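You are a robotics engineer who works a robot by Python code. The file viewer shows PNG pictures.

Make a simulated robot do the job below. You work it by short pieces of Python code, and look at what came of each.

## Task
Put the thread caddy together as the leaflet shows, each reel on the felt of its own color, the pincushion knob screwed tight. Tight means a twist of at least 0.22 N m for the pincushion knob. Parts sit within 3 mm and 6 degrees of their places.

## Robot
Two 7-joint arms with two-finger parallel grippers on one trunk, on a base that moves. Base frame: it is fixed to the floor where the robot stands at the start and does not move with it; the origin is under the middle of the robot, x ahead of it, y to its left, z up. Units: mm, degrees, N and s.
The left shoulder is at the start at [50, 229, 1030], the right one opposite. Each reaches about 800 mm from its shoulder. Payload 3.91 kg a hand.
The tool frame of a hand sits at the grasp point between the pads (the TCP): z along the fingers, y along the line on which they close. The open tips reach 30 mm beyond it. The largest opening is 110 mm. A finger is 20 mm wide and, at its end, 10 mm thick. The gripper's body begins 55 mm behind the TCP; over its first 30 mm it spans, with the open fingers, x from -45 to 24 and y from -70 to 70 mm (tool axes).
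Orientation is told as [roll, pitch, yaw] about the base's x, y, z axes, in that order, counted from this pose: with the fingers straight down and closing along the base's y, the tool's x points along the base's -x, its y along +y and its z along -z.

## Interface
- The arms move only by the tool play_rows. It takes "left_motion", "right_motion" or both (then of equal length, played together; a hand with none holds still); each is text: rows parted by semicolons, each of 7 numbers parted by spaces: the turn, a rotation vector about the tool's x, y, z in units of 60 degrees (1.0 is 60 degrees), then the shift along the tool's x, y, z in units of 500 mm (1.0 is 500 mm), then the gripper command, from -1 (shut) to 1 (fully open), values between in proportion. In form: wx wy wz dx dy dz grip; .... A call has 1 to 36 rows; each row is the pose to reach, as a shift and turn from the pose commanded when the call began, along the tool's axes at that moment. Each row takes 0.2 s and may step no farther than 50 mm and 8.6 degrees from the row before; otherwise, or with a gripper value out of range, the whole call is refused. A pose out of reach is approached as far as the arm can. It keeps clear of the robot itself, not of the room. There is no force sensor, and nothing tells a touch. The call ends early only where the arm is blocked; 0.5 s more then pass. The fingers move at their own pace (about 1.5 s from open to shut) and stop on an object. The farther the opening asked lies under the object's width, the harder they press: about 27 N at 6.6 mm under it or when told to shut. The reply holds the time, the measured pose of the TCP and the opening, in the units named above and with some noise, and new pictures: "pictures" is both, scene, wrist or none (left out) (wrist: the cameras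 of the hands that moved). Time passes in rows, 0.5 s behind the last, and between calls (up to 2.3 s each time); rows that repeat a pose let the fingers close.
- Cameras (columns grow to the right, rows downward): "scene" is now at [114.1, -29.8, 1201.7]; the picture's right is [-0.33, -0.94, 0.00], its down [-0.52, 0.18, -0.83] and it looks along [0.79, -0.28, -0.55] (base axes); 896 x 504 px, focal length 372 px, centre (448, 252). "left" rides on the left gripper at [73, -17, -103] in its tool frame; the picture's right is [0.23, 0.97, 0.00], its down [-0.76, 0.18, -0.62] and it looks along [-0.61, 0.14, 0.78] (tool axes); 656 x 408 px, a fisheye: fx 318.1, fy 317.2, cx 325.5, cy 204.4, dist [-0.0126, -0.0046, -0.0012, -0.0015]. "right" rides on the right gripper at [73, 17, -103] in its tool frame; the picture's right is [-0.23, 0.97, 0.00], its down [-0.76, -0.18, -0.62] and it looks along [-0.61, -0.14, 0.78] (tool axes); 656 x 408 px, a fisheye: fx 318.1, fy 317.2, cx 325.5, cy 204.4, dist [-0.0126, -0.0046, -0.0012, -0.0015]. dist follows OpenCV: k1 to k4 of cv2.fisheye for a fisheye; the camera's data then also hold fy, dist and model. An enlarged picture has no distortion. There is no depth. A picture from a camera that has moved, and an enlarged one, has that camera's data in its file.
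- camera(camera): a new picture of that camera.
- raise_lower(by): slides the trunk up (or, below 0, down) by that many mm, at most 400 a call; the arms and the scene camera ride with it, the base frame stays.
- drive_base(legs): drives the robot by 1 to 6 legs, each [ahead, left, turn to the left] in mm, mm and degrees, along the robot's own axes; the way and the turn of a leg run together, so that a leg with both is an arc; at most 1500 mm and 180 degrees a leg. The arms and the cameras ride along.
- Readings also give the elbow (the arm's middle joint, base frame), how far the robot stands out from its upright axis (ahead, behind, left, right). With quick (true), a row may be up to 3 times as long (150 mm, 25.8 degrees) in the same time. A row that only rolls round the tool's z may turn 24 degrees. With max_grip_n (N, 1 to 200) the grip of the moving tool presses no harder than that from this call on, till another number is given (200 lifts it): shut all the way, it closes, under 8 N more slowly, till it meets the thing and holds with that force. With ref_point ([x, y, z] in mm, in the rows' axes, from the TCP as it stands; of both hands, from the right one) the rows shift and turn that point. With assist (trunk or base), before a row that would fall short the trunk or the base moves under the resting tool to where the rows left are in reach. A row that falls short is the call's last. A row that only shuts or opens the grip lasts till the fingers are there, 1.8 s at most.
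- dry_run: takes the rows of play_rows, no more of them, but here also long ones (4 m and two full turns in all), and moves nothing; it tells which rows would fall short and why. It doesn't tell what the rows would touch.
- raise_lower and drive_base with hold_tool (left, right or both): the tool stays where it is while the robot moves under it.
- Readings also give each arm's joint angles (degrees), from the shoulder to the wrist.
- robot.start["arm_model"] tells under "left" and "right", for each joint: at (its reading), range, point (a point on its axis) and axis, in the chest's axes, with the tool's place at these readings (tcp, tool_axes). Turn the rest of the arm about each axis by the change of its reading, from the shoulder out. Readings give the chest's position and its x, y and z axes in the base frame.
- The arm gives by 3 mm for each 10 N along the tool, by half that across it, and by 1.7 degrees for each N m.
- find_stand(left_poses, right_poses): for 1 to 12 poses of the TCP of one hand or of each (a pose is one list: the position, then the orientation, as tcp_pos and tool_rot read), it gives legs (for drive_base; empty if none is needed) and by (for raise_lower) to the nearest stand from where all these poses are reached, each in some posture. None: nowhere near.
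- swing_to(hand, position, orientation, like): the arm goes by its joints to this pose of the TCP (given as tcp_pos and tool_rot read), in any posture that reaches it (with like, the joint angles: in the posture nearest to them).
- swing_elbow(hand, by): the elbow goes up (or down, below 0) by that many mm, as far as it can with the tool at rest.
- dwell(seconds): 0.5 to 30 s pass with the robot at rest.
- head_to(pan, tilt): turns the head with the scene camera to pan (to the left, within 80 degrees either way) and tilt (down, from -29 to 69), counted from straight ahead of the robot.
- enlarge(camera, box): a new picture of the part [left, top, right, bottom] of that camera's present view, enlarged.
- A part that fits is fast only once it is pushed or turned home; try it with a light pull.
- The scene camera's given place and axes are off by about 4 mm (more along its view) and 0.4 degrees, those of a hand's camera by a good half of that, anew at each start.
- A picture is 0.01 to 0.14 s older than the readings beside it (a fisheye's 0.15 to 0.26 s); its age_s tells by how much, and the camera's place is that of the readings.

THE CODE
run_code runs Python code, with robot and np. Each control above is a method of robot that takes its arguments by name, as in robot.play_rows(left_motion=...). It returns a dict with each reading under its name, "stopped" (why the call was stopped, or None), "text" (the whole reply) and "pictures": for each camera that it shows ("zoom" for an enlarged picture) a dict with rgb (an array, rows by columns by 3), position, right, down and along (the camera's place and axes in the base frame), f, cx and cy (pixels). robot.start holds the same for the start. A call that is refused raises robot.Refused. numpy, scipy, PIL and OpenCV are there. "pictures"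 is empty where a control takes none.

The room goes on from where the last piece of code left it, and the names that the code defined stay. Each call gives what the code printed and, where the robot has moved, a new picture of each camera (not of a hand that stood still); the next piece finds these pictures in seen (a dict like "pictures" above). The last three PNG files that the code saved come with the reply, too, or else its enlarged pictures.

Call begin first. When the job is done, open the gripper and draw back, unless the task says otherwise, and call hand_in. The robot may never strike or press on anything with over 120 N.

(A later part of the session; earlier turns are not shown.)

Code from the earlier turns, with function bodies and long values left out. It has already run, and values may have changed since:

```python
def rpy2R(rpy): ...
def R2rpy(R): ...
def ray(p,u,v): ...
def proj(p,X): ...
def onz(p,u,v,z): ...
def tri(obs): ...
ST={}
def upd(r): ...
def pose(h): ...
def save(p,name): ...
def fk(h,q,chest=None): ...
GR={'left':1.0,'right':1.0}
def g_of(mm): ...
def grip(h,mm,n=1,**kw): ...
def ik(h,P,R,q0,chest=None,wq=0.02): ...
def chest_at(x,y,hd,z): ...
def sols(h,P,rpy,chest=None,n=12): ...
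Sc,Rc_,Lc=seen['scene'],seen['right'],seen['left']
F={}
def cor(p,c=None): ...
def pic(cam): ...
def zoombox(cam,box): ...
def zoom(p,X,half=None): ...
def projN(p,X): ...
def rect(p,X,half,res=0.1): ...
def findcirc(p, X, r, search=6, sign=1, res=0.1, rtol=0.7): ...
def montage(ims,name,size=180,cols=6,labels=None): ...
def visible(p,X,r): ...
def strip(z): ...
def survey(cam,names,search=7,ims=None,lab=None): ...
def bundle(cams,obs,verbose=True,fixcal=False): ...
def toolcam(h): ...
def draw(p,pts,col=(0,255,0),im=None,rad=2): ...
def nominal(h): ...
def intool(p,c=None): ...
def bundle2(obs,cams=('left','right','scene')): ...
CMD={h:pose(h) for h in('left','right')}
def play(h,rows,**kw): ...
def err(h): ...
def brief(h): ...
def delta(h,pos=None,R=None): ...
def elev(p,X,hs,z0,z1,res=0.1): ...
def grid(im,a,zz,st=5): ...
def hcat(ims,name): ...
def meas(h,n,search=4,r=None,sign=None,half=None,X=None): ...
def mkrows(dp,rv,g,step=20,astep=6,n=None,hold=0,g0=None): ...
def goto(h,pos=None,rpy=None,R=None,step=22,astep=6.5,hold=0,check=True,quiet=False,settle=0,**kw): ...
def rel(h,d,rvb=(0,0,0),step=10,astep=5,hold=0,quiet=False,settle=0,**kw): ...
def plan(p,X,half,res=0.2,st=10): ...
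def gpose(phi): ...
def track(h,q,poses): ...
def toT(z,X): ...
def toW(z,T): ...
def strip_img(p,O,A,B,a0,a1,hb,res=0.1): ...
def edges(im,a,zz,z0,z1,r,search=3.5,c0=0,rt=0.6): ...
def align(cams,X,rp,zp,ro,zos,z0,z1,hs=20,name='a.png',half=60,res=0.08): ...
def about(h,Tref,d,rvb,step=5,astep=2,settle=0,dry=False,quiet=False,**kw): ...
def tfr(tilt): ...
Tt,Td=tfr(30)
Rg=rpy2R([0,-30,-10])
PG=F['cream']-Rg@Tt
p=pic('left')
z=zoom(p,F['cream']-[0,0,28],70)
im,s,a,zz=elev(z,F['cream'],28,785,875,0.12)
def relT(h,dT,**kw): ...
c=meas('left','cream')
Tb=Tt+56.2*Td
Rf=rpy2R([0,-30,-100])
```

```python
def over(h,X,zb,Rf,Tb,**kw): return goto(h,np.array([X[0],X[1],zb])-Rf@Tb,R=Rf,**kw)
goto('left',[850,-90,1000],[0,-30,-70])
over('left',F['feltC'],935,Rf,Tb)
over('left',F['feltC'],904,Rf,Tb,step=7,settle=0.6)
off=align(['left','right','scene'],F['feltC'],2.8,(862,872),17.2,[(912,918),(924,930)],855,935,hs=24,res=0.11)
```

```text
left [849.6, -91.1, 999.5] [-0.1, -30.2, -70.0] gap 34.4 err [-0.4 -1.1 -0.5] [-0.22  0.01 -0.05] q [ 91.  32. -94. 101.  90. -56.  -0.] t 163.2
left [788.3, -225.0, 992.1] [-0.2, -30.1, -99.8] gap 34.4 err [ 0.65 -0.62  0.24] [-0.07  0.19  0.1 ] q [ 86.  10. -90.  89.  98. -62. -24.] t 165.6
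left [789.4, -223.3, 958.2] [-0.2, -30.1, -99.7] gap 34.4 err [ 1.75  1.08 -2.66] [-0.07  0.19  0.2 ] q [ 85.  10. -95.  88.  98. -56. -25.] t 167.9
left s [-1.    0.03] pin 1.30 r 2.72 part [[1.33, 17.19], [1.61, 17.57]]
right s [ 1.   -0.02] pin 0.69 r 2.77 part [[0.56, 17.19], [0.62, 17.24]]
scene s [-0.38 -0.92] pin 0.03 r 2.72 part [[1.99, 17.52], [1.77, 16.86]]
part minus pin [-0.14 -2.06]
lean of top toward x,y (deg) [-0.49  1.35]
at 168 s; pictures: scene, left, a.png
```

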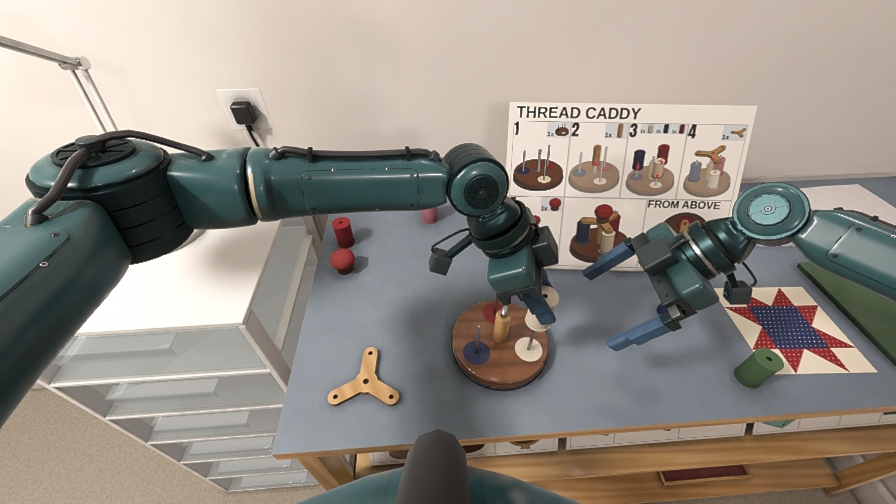

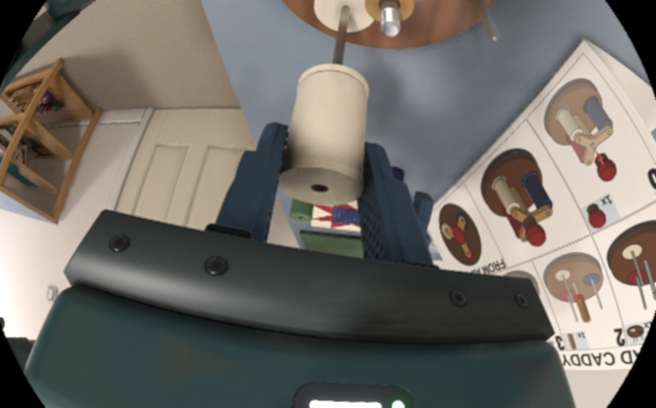

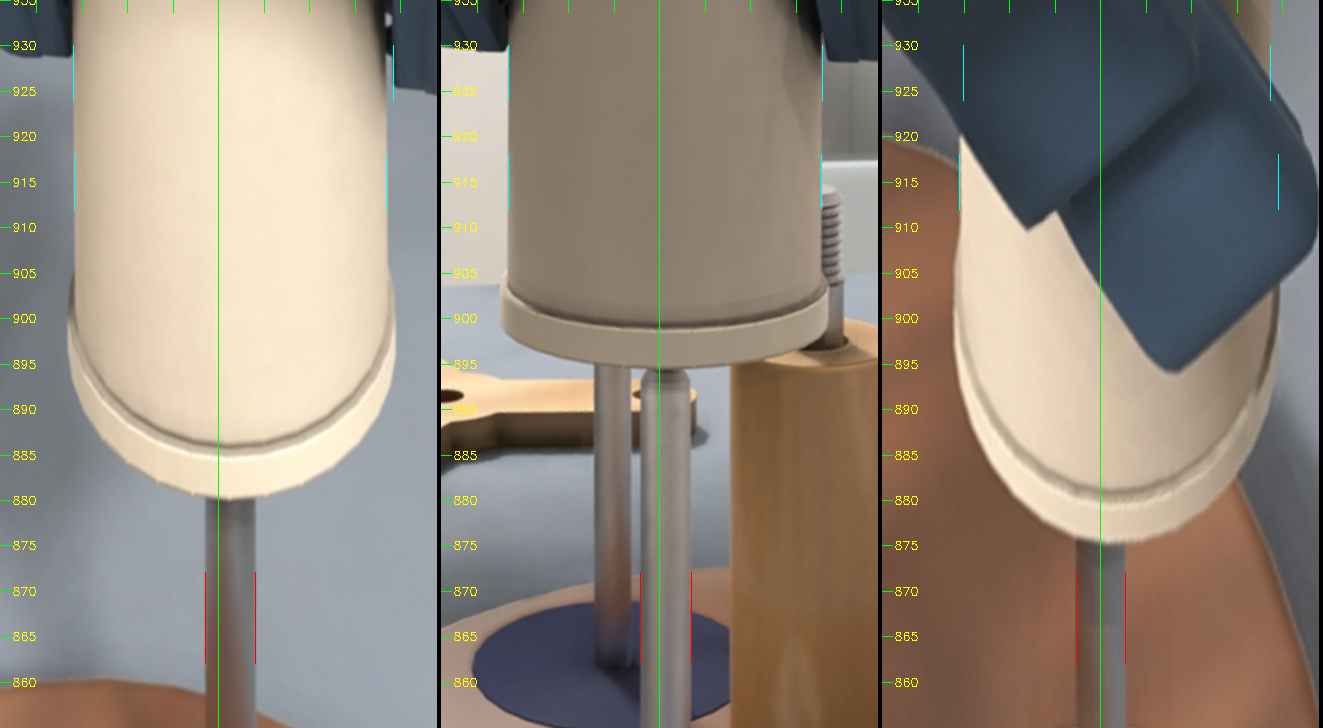

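```python
rel('left',[0.15,1.95,0],settle=0.5)
off=align(['scene'],F['feltC'],2.8,(860,870),18,[(896,902)],855,935,hs=24,res=0.11,name='b.png')
assert np.linalg.norm(off)<0.9
rel('left',[0,0,-8],step=2)
rel('left',[0,0,-17],step=4,settle=0.5)
off=align(['left','right','scene'],F['feltC'],2.8,(838,846),17.2,[(886,892)],825,915,hs=24,res=0.11)
```

```text
left [788.4, -221.0, 961.1] [-0.2, -30.2, -99.7] gap 34.4 err [0.6  1.43 0.24] [-0.17  0.2   0.2 ] q [ 85.  10. -95.  88.  98. -56. -25.] t 169.2
scene s [-0.38 -0.92] pin 0.03 r 2.77 part [[-0.1, 17.88]]
part minus pin [0.05 0.12]
left [787.6, -221.7, 952.5] [-0.2, -30.1, -99.7] gap 34.4 err [-0.2   0.73 -0.36] [-0.07  0.19  0.2 ] q [ 85.  10. -95.  88.  98. -56. -26.] t 170.6
left [787.5, -221.2, 936.2] [-0.2, -30.1, -99.7] gap 34.4 err [-0.3   1.23  0.34] [-0.07  0.19  0.2 ] q [ 83.  10. -97.  87.  97. -54. -26.] t 172.8
left s [-1.    0.03] pin 0.97 r 2.66 part [[1.17, 17.35]]
right s [ 1.   -0.02] pin 0.69 r 2.72 part [[0.45, 17.19]]
scene s [-0.38 -0.92] pin 0.03 r 2.66 part [[-0.32, 16.97]]
part minus pin [-0.21  0.46]
at 173 s; pictures: scene, left, b.png, a.png
```

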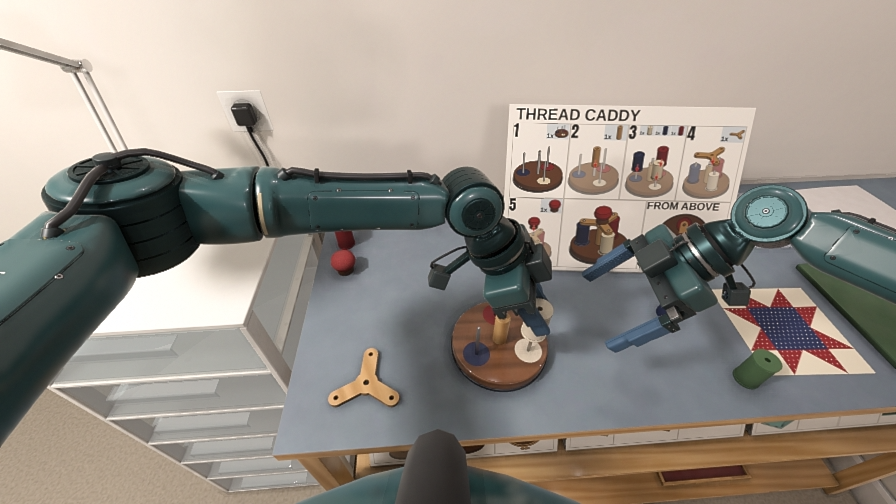

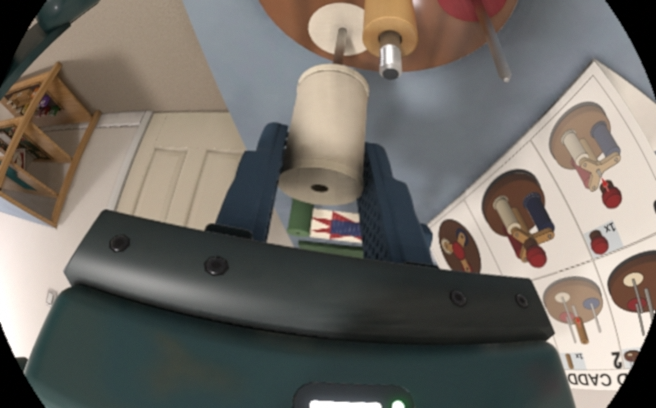

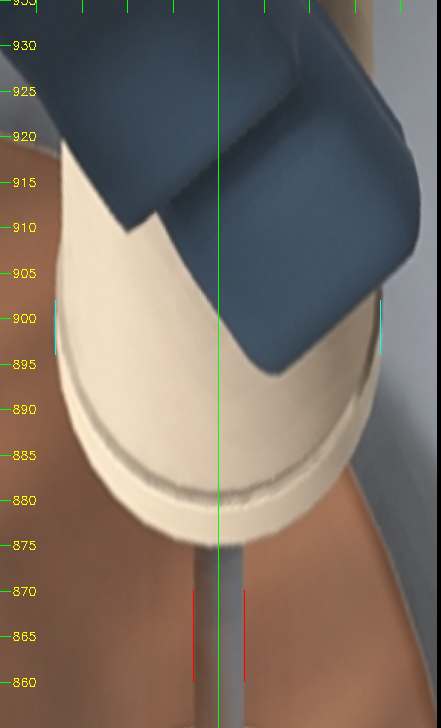

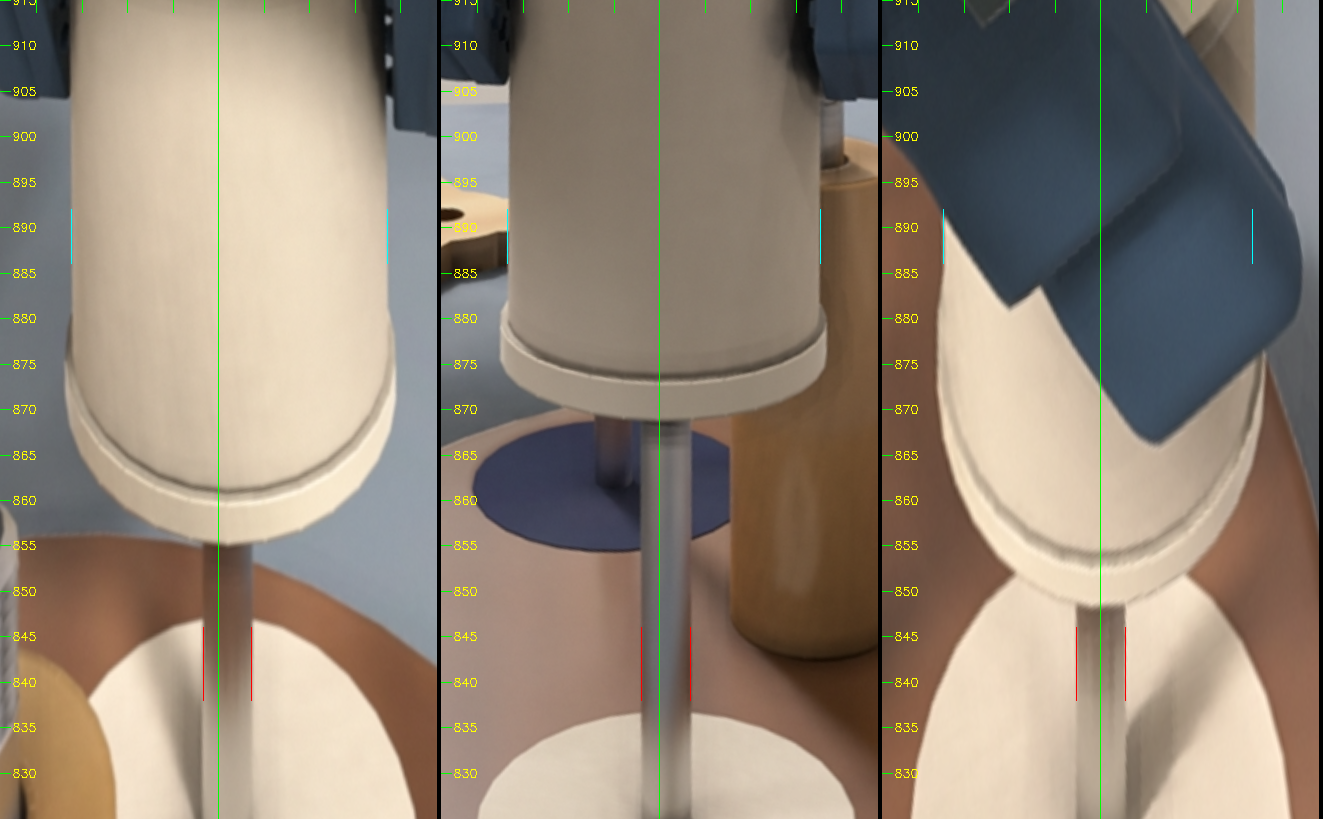

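```python
rel('left',[0.2,-0.2,-45],step=5,settle=0.5)
def frontelev(cam,X,r,hs,z0,z1,res=0.1):
    p=pic(cam);d=np.array(X[:2])-p['position'][:2];d/=np.linalg.norm(d);Xn=np.array([*(np.array(X[:2])-d*r),(z0+z1)/2])
    dist=np.linalg.norm(Xn-p['position'])
    z=zoom(p,Xn,None if cam=='scene' else int(np.clip(p['f']*max(z1-z0,2*hs)*0.62/dist,45,140)))
    im,s,a,zz=elev(z,Xn,hs,z0,z1,res);return grid(im,a,zz)
hcat([frontelev('right',F['feltC'],18,24,810,860),frontelev('right',F['feltC'],21,24,810,860)],'a.png')
```

```text
left [787.5, -225.0, 890.6] [-0.2, -30.1, -99.7] gap 34.4 err [-0.5  -2.37 -0.26] [-0.07  0.19  0.2 ] q [ 78.   8. -99.  84.  94. -51. -29.] t 176.3
at 176 s; pictures: scene, left, a.png
```

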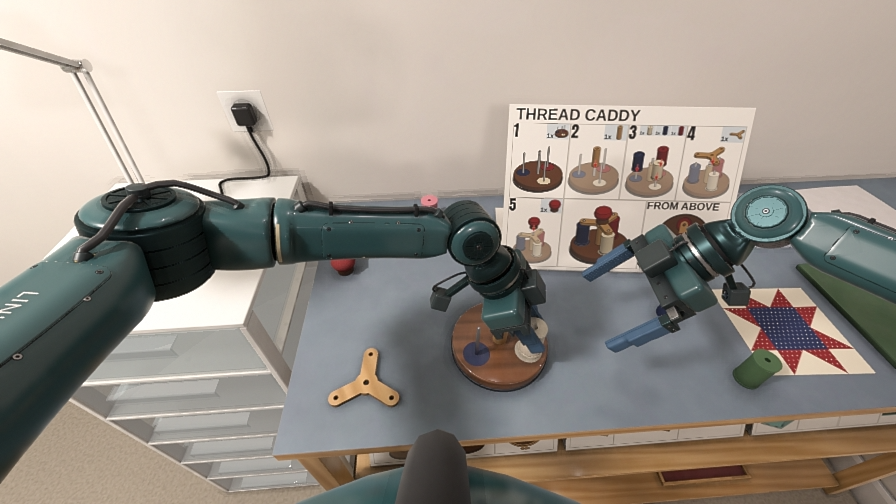

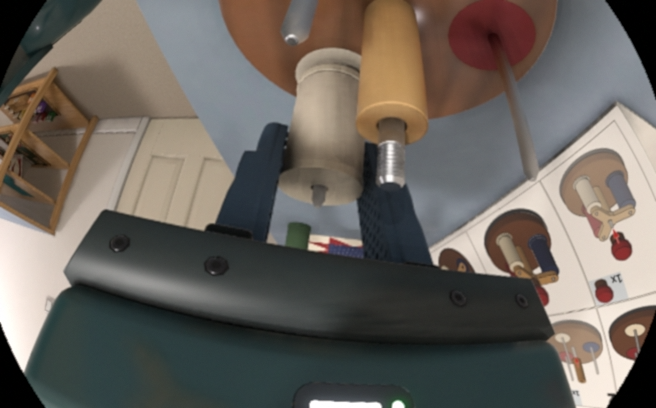

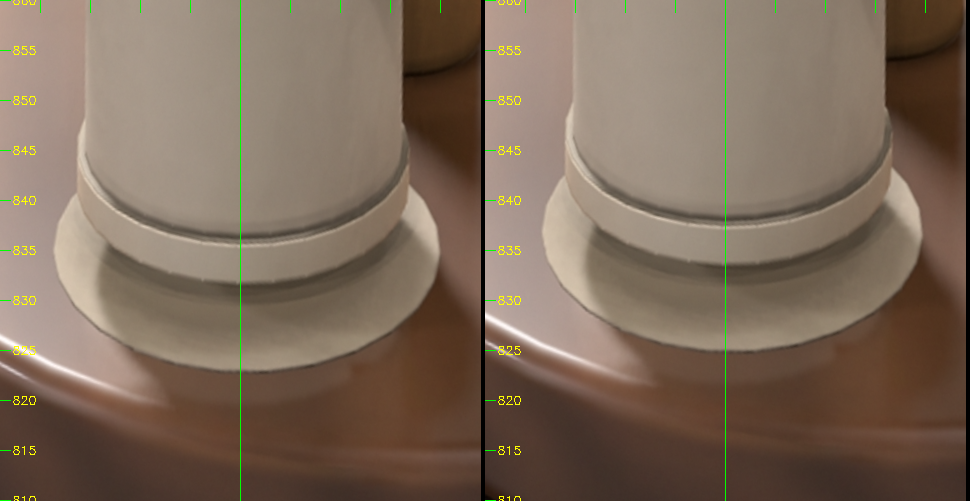

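```python
rel('left',[0,0,-6.6],step=2)
grip('left',44,n=3)
rel('left',[0,0,75],step=10)
hcat([frontelev('right',F['feltC'],18,30,810,910,0.15)],'a.png')
```

```text
left [788.3, -222.6, 883.7] [-0.2, -30.1, -99.7] gap 34.4 err [ 0.3   0.03 -0.56] [-0.07  0.19  0.2 ] q [ 77.   8. -99.  83.  93. -51. -29.] t 177.7
left [788.3, -222.6, 883.5] [-0.3, -30.1, -100.0] gap 44.2 err [ 0.3   0.03 -0.76] [-0.05  0.27 -0.15] q [ 77.   8. -99.  83.  93. -51. -30.] t 178.6
left [789.3, -223.3, 959.2] [-0.3, -30.1, -100.0] gap 44.2 err [ 1.3  -0.67 -0.06] [-0.05  0.27 -0.15] q [ 85.  10. -95.  88.  98. -56. -26.] t 181.1
at 181 s; pictures: scene, left, a.png
```

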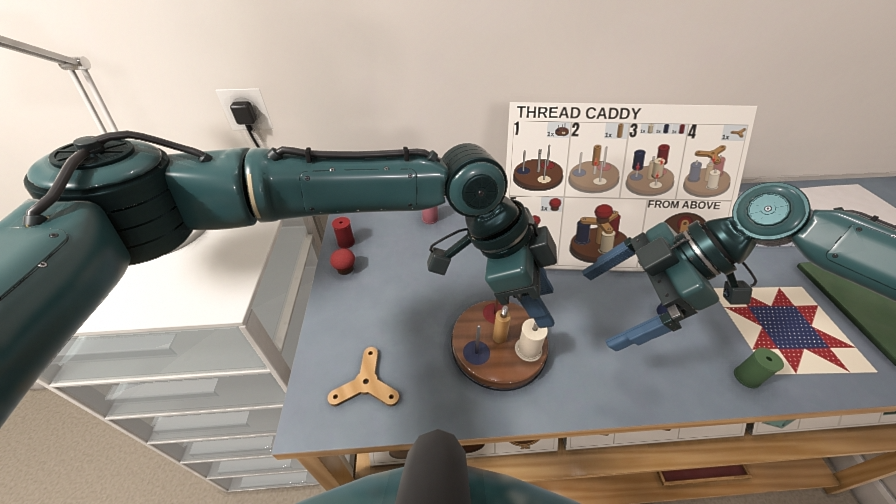

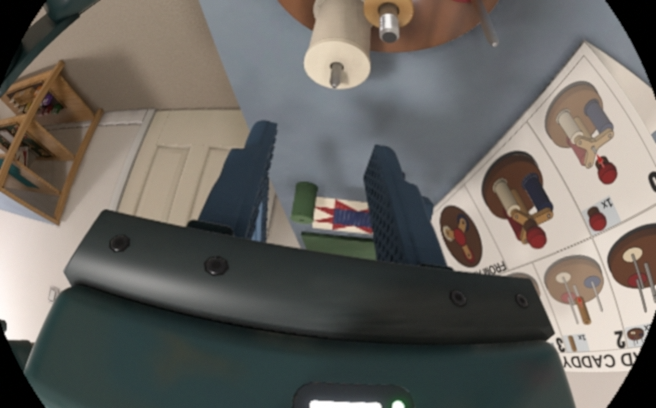

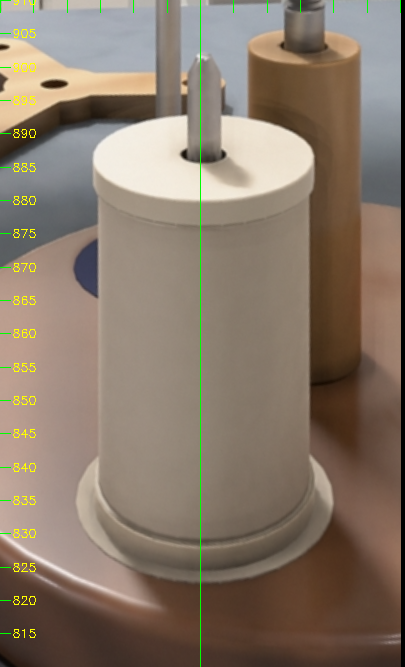

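```python
GR['left']=1
rel('left',[0,0,25],step=12,quiet=True)
goto('left',[790,-20,985],[0,-35,-95])
goto('left',[785,0,945],[0,-40,-95])
Rg=rpy2R([0,-30,75]);PG=F['blue']-Rg@Tt
print(track('right',ST['right_joint angles'],[(PG+Rg@[0,0,-85],Rg),(PG,Rg)]))
GR['right']=g_of(60)
goto('right',[830,-450,975],[0,-33,82])
goto('right',PG+Rg@[0,0,-85],R=Rg,settle=0.5)
c=meas('right','blue')
```

```text
left [792.5, -19.8, 984.1] [-0.5, -35.4, -95.0] gap 110.1 err [ 2.5  0.2 -0.9] [-0.36  0.44 -0.29] q [ 83.  48. -89. 109. 106. -59. -40.] t 185.2
left [785.7, 1.1, 944.0] [0.1, -40.0, -95.2] gap 110.1 err [ 0.7  1.1 -1. ] [-0.01 -0.08 -0.14] q [ 76.  52. -91. 108. 108. -52. -51.] t 186.5
[(array([ 60.,  69., -65.,  72., 111., -77., -79.]), np.float64(0.0), 38, array([ 536., -614., 1130.])), (array([ 54.,  62., -67.,  70., 109., -67., -79.]), np.float64(0.0), 40, array([ 555., -597., 1100.]))]
right [830.7, -451.8, 976.4] [-0.3, -33.1, 81.8] gap 59.7 err [ 0.7 -1.8  1.4] [ 0.06 -0.26 -0.36] q [ 60.  72. -62.  91. 112. -76. -69.] t 188.6
right [860.0, -536.1, 930.9] [0.0, -30.1, 75.1] gap 59.7 err [ 1.23 -0.78  0.6 ] [ 0.1  -0.03  0.1 ] q [ 58.  68. -61.  72. 109. -78. -79.] t 190.9
blue X [ 871.97 -489.26  856.02] tool [-2.21 -0.23 88.05] r 3.75 err 0.03 sc 1.00
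at 191 s; pictures: scene, right, left, 434_zoom.png
```

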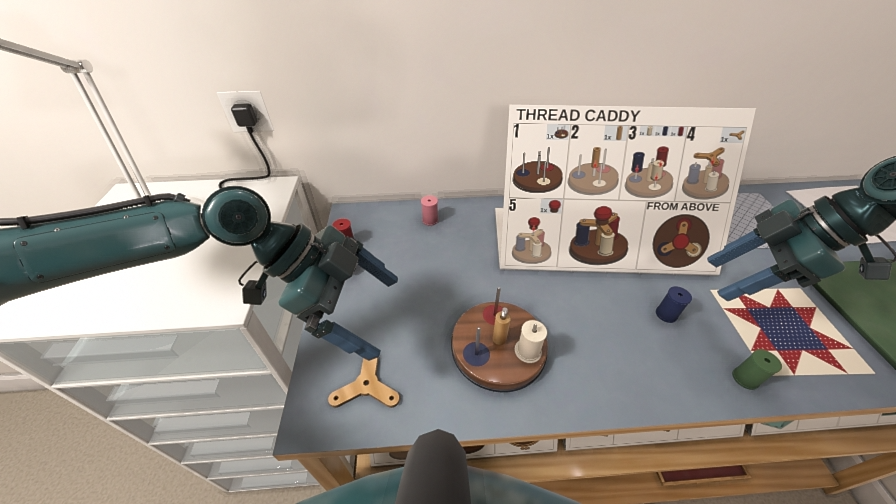

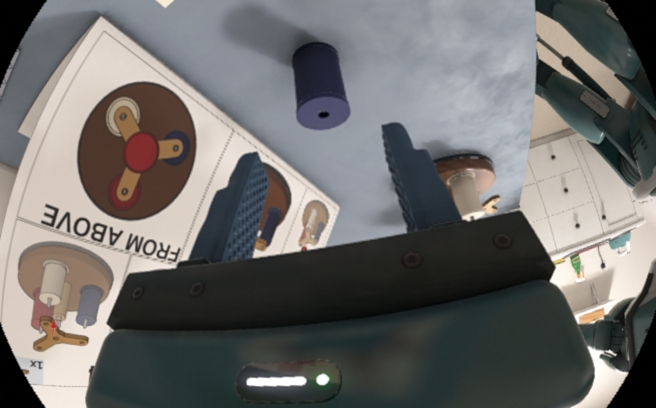

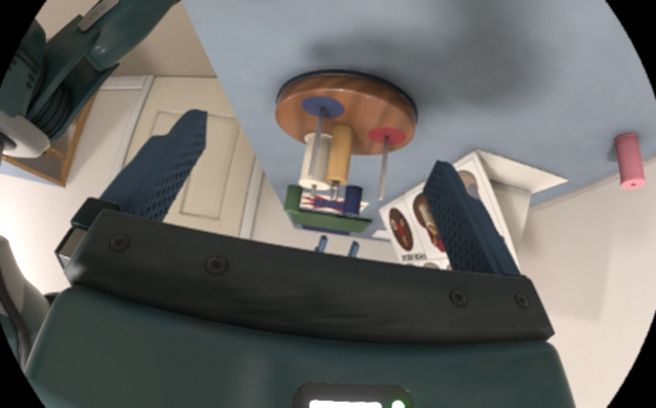

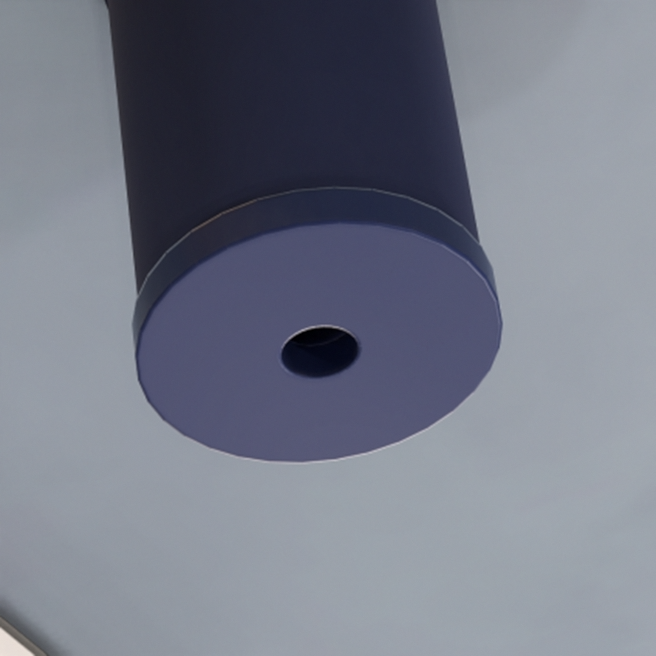

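```python
relT('right',c['T']-Tt-[0,0,20],step=10)
relT('right',[0,0,20],step=5,settle=0.5)
c=meas('right','blue')
if abs(c['T'][1])<2.5 and c['score']>0.7:
    relT('right',[0,c['T'][1]*0.7,0],quiet=True)
    grip('right',41,n=2)
    grip('right',0,n=4)
    rel('right',[0,0,25],step=6)
```

```text
right [867.6, -505.2, 872.4] [0.0, -30.1, 75.1] gap 59.7 err [ 0.6   0.29 -0.73] [ 0.1  -0.03  0.1 ] q [ 55.  64. -66.  71. 109. -70. -79.] t 193.1
right [869.8, -495.3, 855.6] [0.0, -30.1, 75.1] gap 59.7 err [ 0.21  0.53 -0.21] [ 0.1  -0.03  0.1 ] q [ 54.  62. -66.  70. 108. -68. -79.] t 195.2
blue X [ 872.   -490.42  856.02] tool [-5.09 -0.17  3.51] r 3.77 err 0.03 sc 1.00
right [869.8, -496.1, 856.0] [0.0, -30.1, 75.1] gap 41.1 err [ 0.1  -0.24  0.19] [ 0.1  -0.03  0.1 ] q [ 54.  62. -66.  70. 108. -68. -79.] t 196.7
right [869.7, -496.2, 855.9] [0.0, -30.1, 75.1] gap 34.1 err [-0.   -0.34  0.09] [ 0.1  -0.03  0.1 ] q [ 54.  62. -66.  70. 108. -68. -79.] t 197.9
right [870.2, -495.3, 880.2] [0.0, -30.1, 75.1] gap 34.1 err [ 0.5   0.56 -0.61] [ 0.1  -0.03  0.1 ] q [ 56.  64. -66.  72. 108. -70. -77.] t 199.6
at 200 s; pictures: scene, right, 440_zoom.png
```

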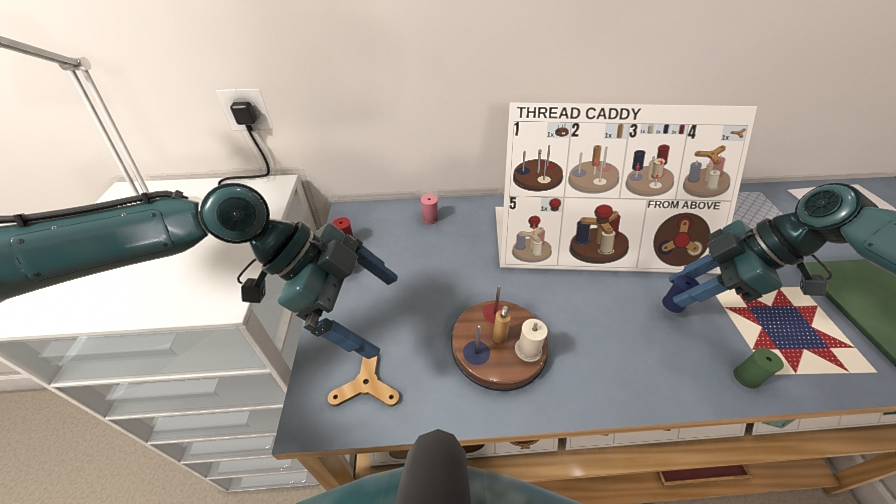

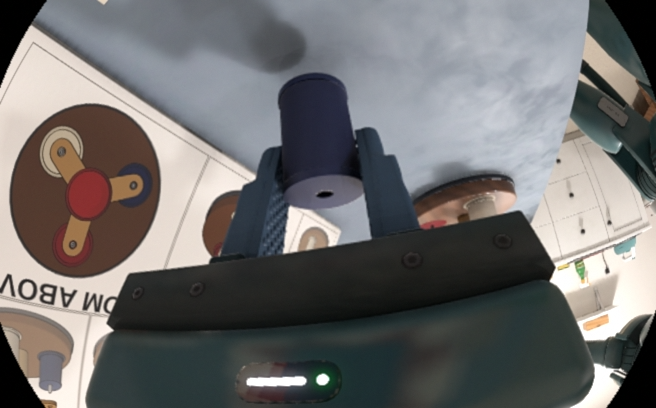

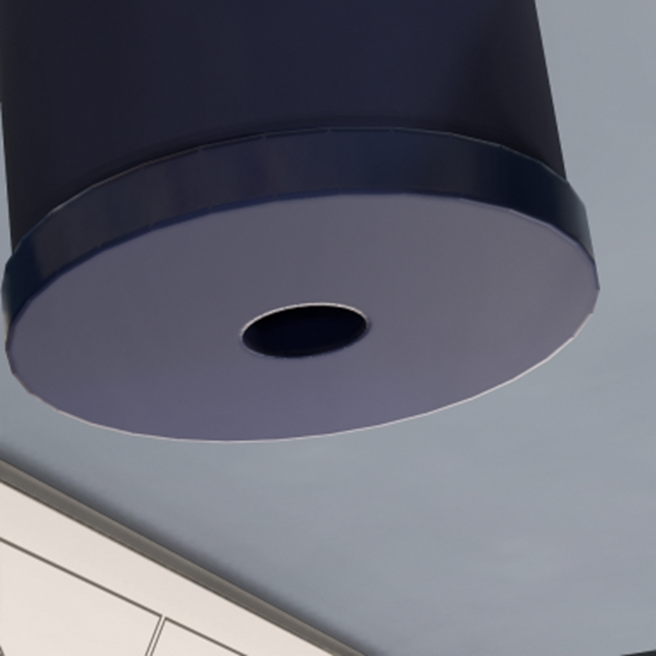

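```python
Rf=rpy2R([0,-30,105]);Tb=Tt+56.2*Td
goto('right',[840,-440,1000],[0,-30,85])
over('right',F['feltB'],940,Rf,Tb)
over('right',F['feltB'],906,Rf,Tb,step=7,settle=0.6)
off=align(['right','left','scene'],F['feltB'],2.8,(858,868),18,[(903,908)],855,935,hs=24,res=0.11)
```

```text
right [840.9, -439.7, 1000.7] [0.0, -29.9, 84.9] gap 34.1 err [0.9 0.3 0.7] [-0.1   0.01 -0.1 ] q [ 68.  69. -65.  90. 110. -82. -67.] t 201.8
right [782.8, -151.3, 997.4] [0.2, -29.8, 104.8] gap 34.1 err [0.47 1.85 0.54] [-0.24  0.12 -0.1 ] q [ 71.  37. -70. 106.  96. -78. -40.] t 205.8
right [782.3, -152.1, 964.5] [0.2, -29.8, 104.8] gap 34.1 err [-0.02  1.05  1.64] [-0.24  0.12 -0.1 ] q [ 67.  37. -72. 105.  93. -76. -42.] t 208.4
right s [0.99 0.13] pin 0.97 r 2.77 part [[1.44, 17.6]]
left s [-1. -0.] pin 0.20 r 2.72 part [[0.51, 18.26]]
scene s [-0.15 -0.99] pin -0.08 r 2.77 part [[-1.69, 17.66]]
part minus pin [-0.03  1.67]
at 208 s; pictures: scene, right, a.png
```

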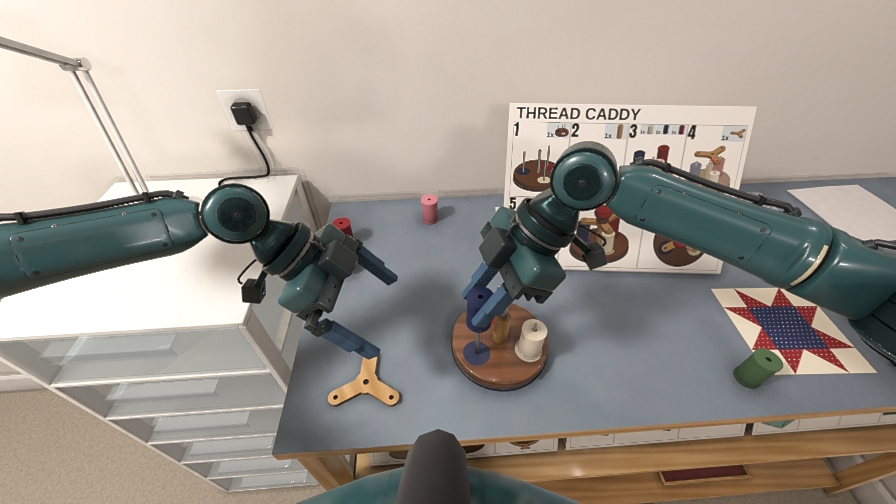

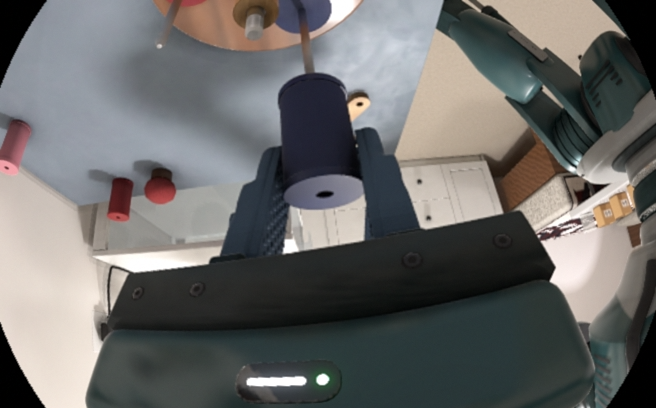

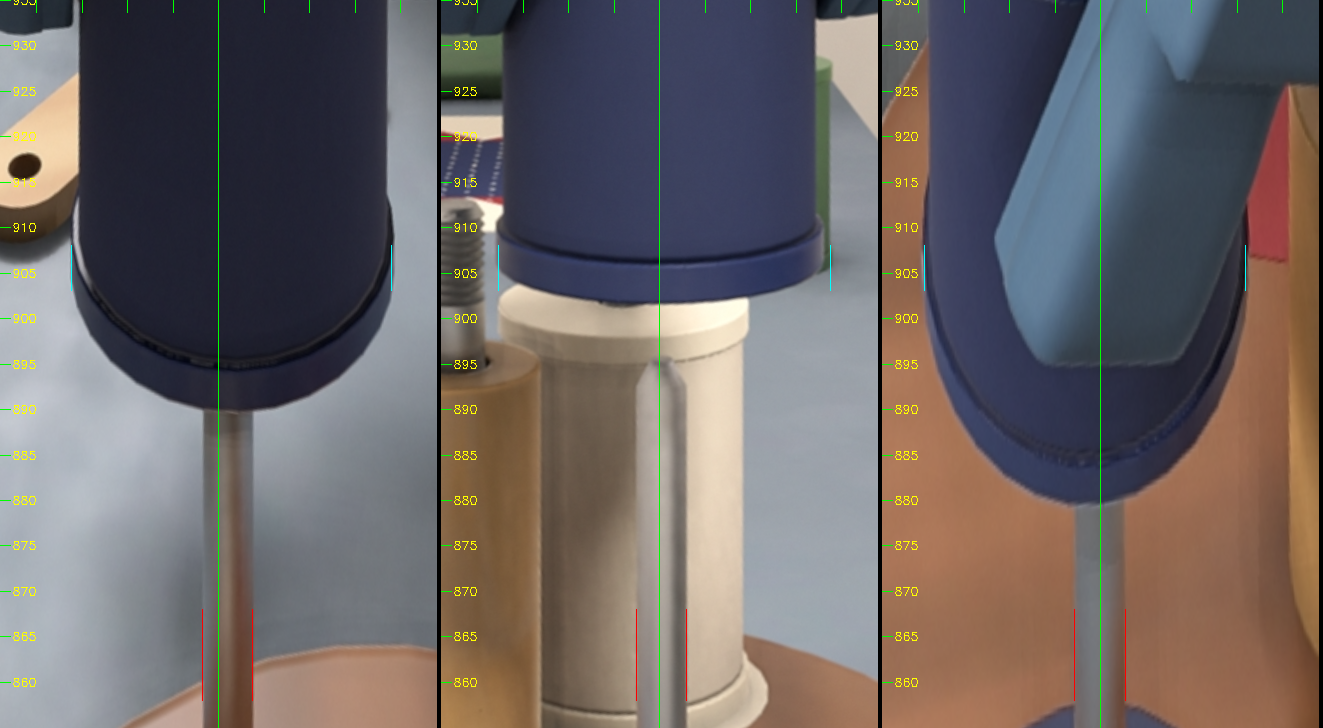

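```python
rel('right',[-0.2,-1.6,-7],step=3)
rel('right',[0,0,-9],step=2)
rel('right',[0,0,-16],step=4,settle=0.5)
off=align(['right','left','scene'],F['feltB'],2.8,(836,844),18,[(873,877)],825,905,hs=24,res=0.11)
```

```text
right [783.7, -155.6, 955.6] [0.2, -29.8, 104.8] gap 34.1 err [ 1.58 -0.85 -0.26] [-0.24  0.12 -0.1 ] q [ 66.  38. -72. 105.  93. -75. -42.] t 209.5
right [782.8, -155.4, 947.1] [0.2, -30.0, 104.8] gap 34.1 err [ 0.68 -0.65  0.24] [-0.04  0.17 -0.1 ] q [ 66.  38. -74. 105.  92. -73. -43.] t 211.2
right [783.0, -153.8, 932.0] [0.2, -30.0, 104.8] gap 34.1 err [0.88 0.95 1.14] [-0.04  0.17 -0.1 ] q [ 64.  38. -74. 104.  91. -72. -44.] t 213.2
right s [0.99 0.11] pin 0.80 r 2.61 part [[0.34, 17.55]]
left s [-1. -0.] pin 0.25 r 2.77 part [[1.0, 17.88]]
scene s [-0.15 -0.99] pin 0.03 r 2.61 part [[0.23, 17.88]]
part minus pin [-0.6 -0.1]
at 213 s; pictures: scene, right, a.png
```

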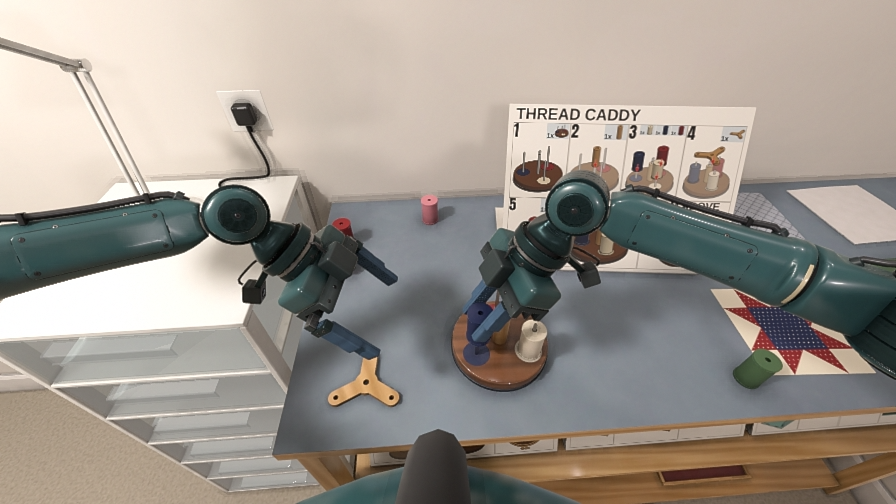

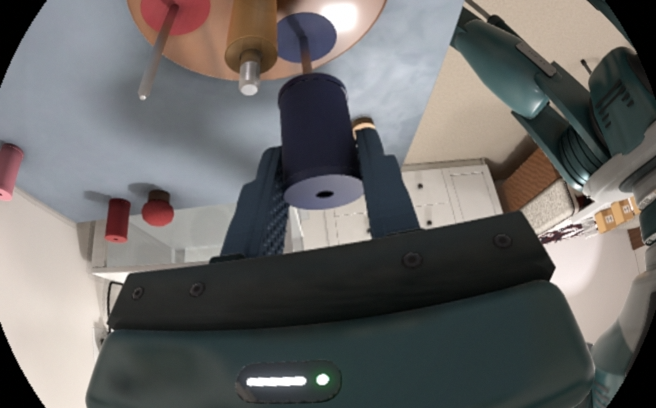

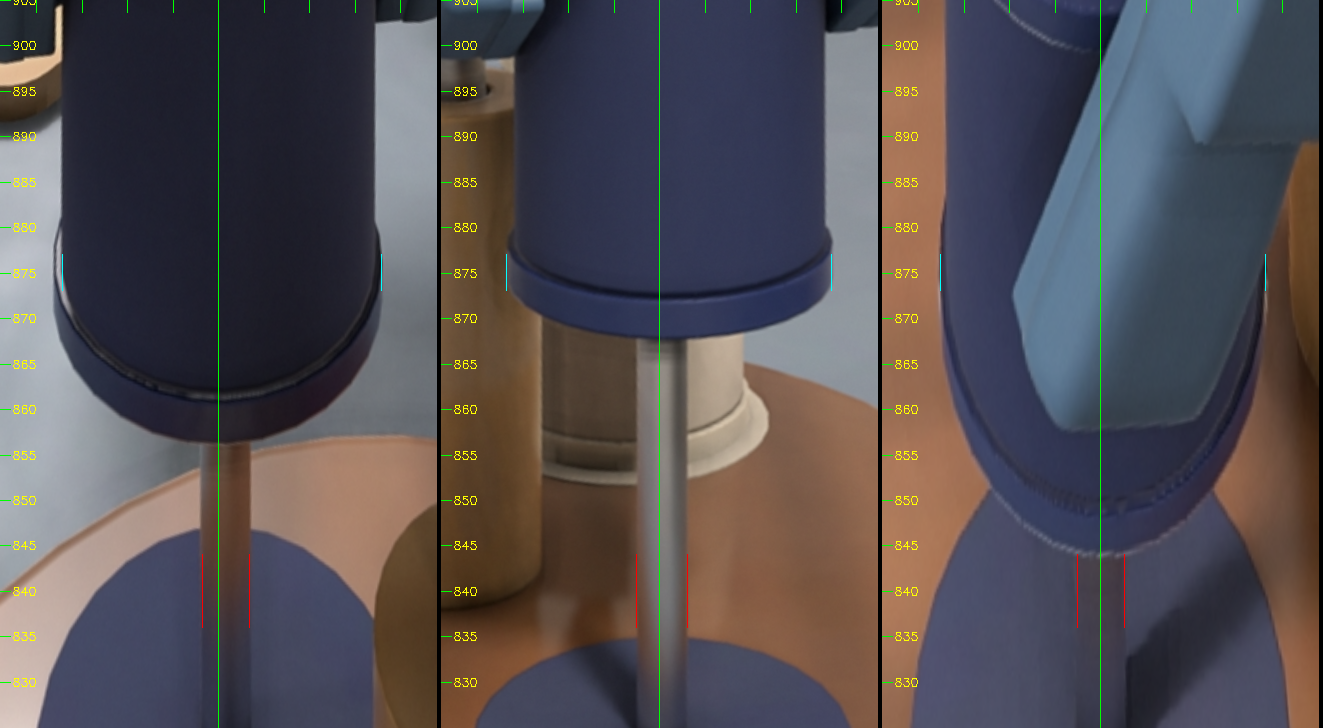

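```python
rel('right',[0.75,0.1,-2],quiet=True)
rel('right',[0,0,-43],step=5,settle=0.5)
hcat([frontelev('left',F['feltB'],18,24,810,860),frontelev('left',F['feltB'],21,24,810,860)],'a.png')
```

```text
right [783.8, -155.0, 885.4] [0.2, -30.0, 104.8] gap 34.1 err [ 0.93 -0.35 -0.46] [-0.04  0.17 -0.1 ] q [ 60.  37. -76. 101.  88. -68. -48.] t 217.0
at 217 s; pictures: scene, right, a.png
```

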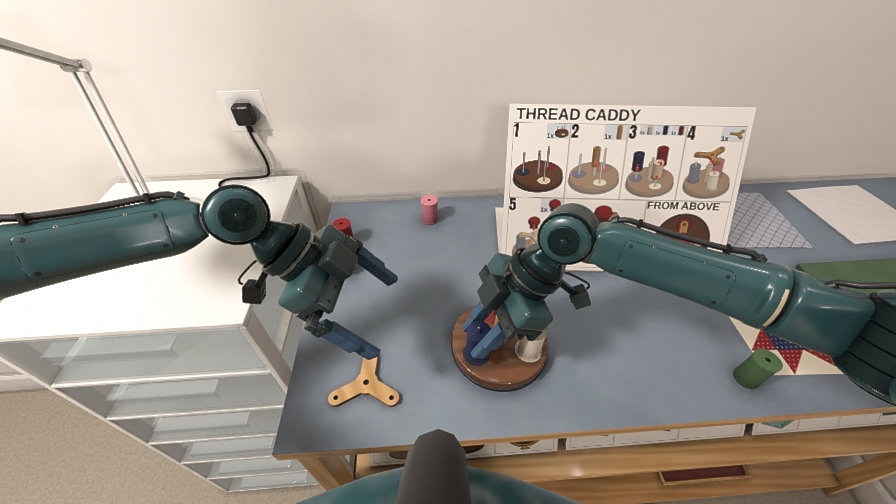

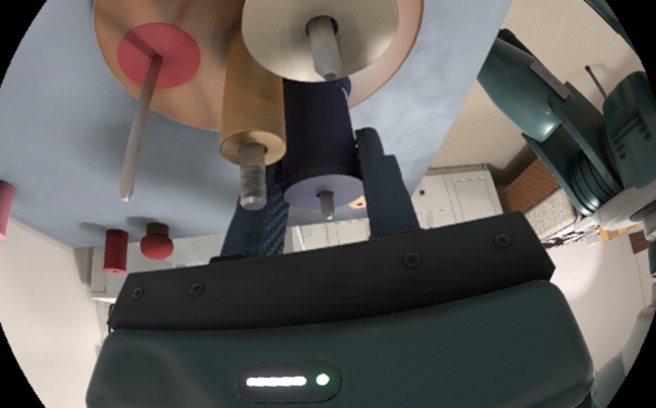

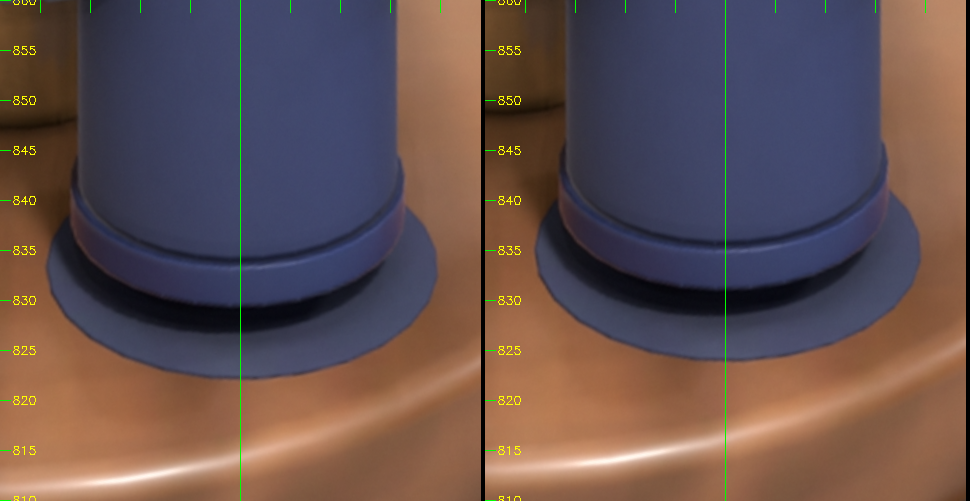

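```python
rel('right',[-0.3,0,-5.2],step=2)
grip('right',44,n=3)
rel('right',[0,0,90],step=10)
GR['right']=1
goto('right',[820,-335,975],[0,-35,92])
goto('right',[825,-335,935],[0,-40,85])
Rg=rpy2R([0,-30,-10]);PG=F['red']-Rg@Tt
print(track('left',ST['left_joint angles'],[(np.array([880,50,990.]),rpy2R([0,-30,-50])),(PG+Rg@[0,0,-85],Rg),(PG,Rg)]))
GR['left']=g_of(58)
goto('left',[880,50,990],[0,-30,-50])
goto('left',PG+Rg@[0,0,-85],R=Rg,settle=0.5);print(ST['left_elbow'])
c=meas('left','red')
```

```text
right [783.4, -154.7, 879.5] [0.2, -30.0, 104.8] gap 34.1 err [ 0.83 -0.05 -1.16] [-0.04  0.17 -0.1 ] q [ 60.  36. -76. 100.  87. -68. -48.] t 218.2
right [783.4, -154.6, 879.4] [0.2, -30.0, 104.8] gap 43.8 err [ 0.83  0.05 -1.26] [-0.04  0.17 -0.1 ] q [ 60.  36. -76. 100.  87. -68. -48.] t 219.1
right [782.8, -154.6, 969.5] [0.2, -30.0, 104.8] gap 43.8 err [ 0.23  0.05 -1.16] [-0.04  0.17 -0.1 ] q [ 69.  38. -72. 106.  95. -76. -42.] t 222.0
right [821.3, -333.9, 975.5] [-0.2, -34.9, 92.1] gap 109.9 err [1.3 1.1 0.5] [-0.09 -0.17 -0.01] q [ 62.  62. -64. 100. 108. -75. -61.] t 224.8
right [825.7, -334.8, 933.4] [0.3, -40.1, 84.7] gap 109.9 err [ 0.7  0.2 -1.6] [ 0.12  0.22 -0.11] q [ 55.  64. -64.  99. 109. -64. -61.] t 226.0
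[(array([ 90.,  51., -96., 106.,  86., -55.,   6.]), np.float64(0.0), 35, array([ 630.,  355., 1183.])), (array([ 85.,  39., -99.,  78.,  70., -53.,  38.]), np.float64(0.0), 41, array([ 672.,  305., 1159.])), (array([ 77.,  27., -98.,  56.,  74., -44.,  28.]), np.float64(0.0), 48, array([ 696.,  251., 1116.]))]
left [882.4, 50.5, 989.2] [-0.1, -30.1, -50.0] gap 58.3 err [ 2.4  0.5 -0.8] [-0.13  0.   -0.05] q [ 89.  51. -94. 105.  86. -55.   5.] t 228.4
left [1004.7, 118.0, 929.7] [-0.2, -29.7, -10.0] gap 58.3 err [ 0.68  1.38 -0.75] [-0.12  0.33 -0.1 ] q [ 83.  39. -95.  78.  69. -54.  36.] t 231.4
[671.6, 309.5, 1149.5]
red X [1051.75  107.31  856.17] tool [-4.45 -0.18 86.9 ] r 3.74 err 0.00 sc 1.00
at 231 s; pictures: scene, right, left, 492_zoom.png
```

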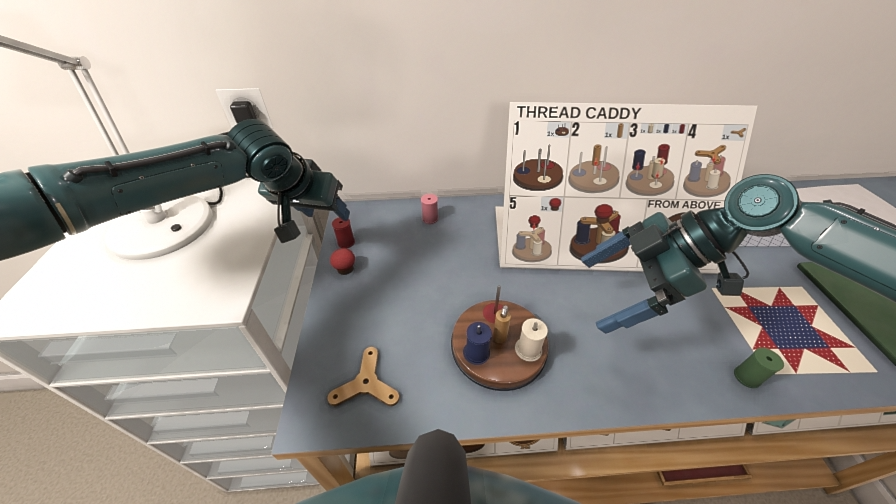

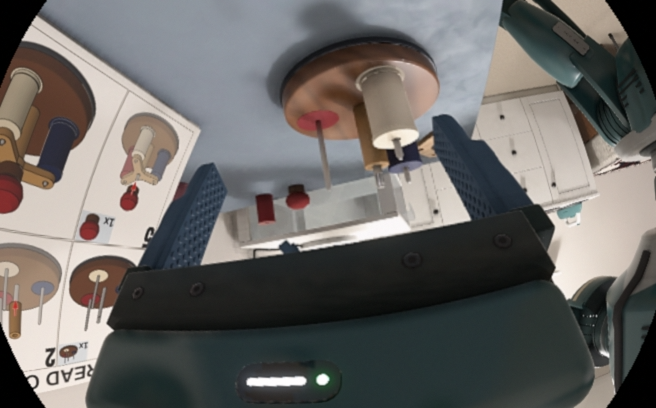

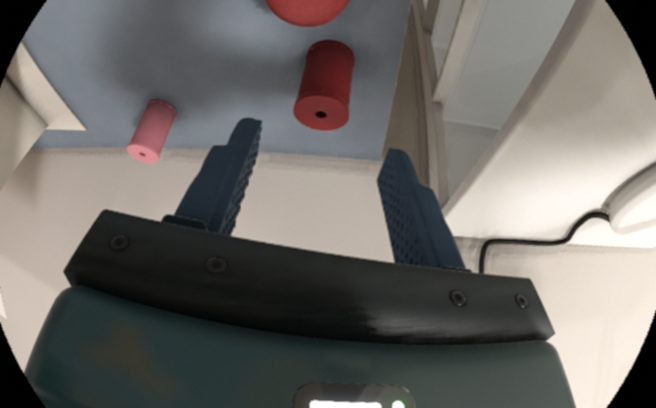

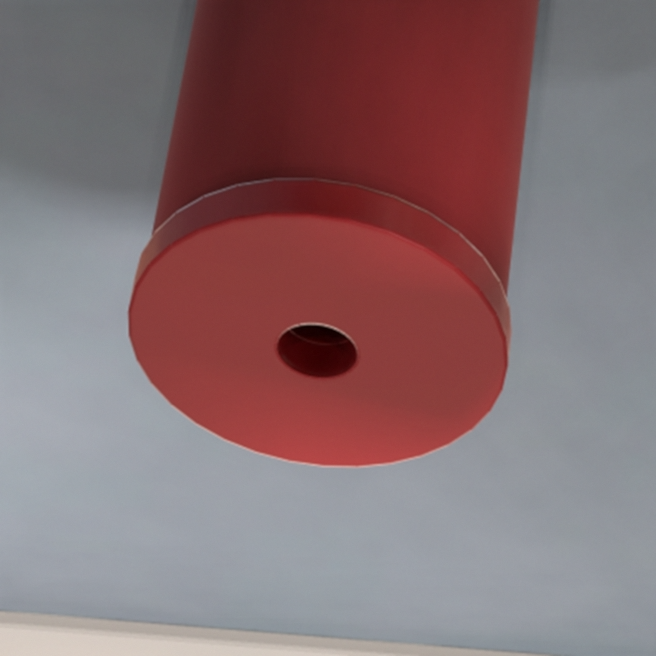

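```python
a=dict(Sc);a['cam']='scene';b=dict(Lc);b['cam']='left'
X,e=tri([(cor(a),238,315),(cor(b),390,85)]);print(X,e)
print(onz(cor(a),296,163,X[2]),onz(cor(a),268,240,X[2]))
p=pic('left');print(onz(p,443,212,X[2]),onz(p,500,140,X[2]))
P=PG;print([ (P+Rg@[x,70,z]).round() for x in(-45,24) for z in(-55,-85)])
```

```text
[804.77 200.51 862.28] [1.29, 1.29]
[1214.68  234.87  862.28] [963.46 212.03 862.28]
[1167.23  230.17  862.28] [1040.34  223.75  862.28]
[array([1069.,  176.,  927.]), array([1055.,  179.,  953.]), array([1010.,  187.,  892.]), array([996., 189., 918.])]
at 231 s; pictures: none, as the robot has not moved
```

```python
relT('left',c['T']-Tt-[0,0,20],step=10)
relT('left',[0,0,20],step=5,settle=0.5)
c=meas('left','red')
if abs(c['T'][1])<2.5 and c['score']>0.7:
    relT('left',[0,c['T'][1]*0.7,0],quiet=True)
    grip('left',41,n=2)
    grip('left',0,n=4)
    rel('left',[0,0,25],step=6)
    rel('left',[-15,0,75],step=15)
```

```text
left [1036.6, 109.3, 873.8] [-0.3, -29.7, -10.0] gap 58.3 err [ 0.8  -1.53 -1.59] [-0.2   0.34 -0.15] q [ 79.  30. -99.  62.  73. -46.  31.] t 233.6
left [1046.3, 108.9, 857.3] [-0.2, -29.7, -10.0] gap 58.3 err [ 0.65 -0.19 -0.77] [-0.12  0.33 -0.1 ] q [ 77.  27. -98.  56.  74. -44.  28.] t 235.6
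red X [1048.31  108.82  856.17] tool [-2.44  0.62  0.56] r 3.65 err 0.03 sc 1.00
left [1046.6, 109.0, 855.9] [-0.2, -29.7, -10.0] gap 41.3 err [ 0.88 -0.52 -2.17] [-0.12  0.33 -0.1 ] q [ 77.  27. -98.  56.  74. -44.  27.] t 236.9
left [1046.6, 109.0, 855.9] [-0.2, -29.7, -10.0] gap 34.5 err [ 0.88 -0.52 -2.17] [-0.12  0.33 -0.1 ] q [ 77.  27. -98.  56.  74. -44.  27.] t 238.1
left [1046.1, 109.1, 882.1] [-0.2, -29.7, -10.0] gap 34.5 err [ 0.38 -0.42 -0.97] [-0.12  0.33 -0.1 ] q [ 80.  29. -99.  59.  76. -46.  28.] t 240.4
left [1032.3, 109.6, 957.0] [-0.2, -29.7, -10.0] gap 34.5 err [ 1.58  0.08 -1.07] [-0.12  0.33 -0.1 ] q [ 87.  34. -96.  70.  75. -55.  32.] t 242.5
at 242 s; pictures: scene, left, 499_zoom.png
```

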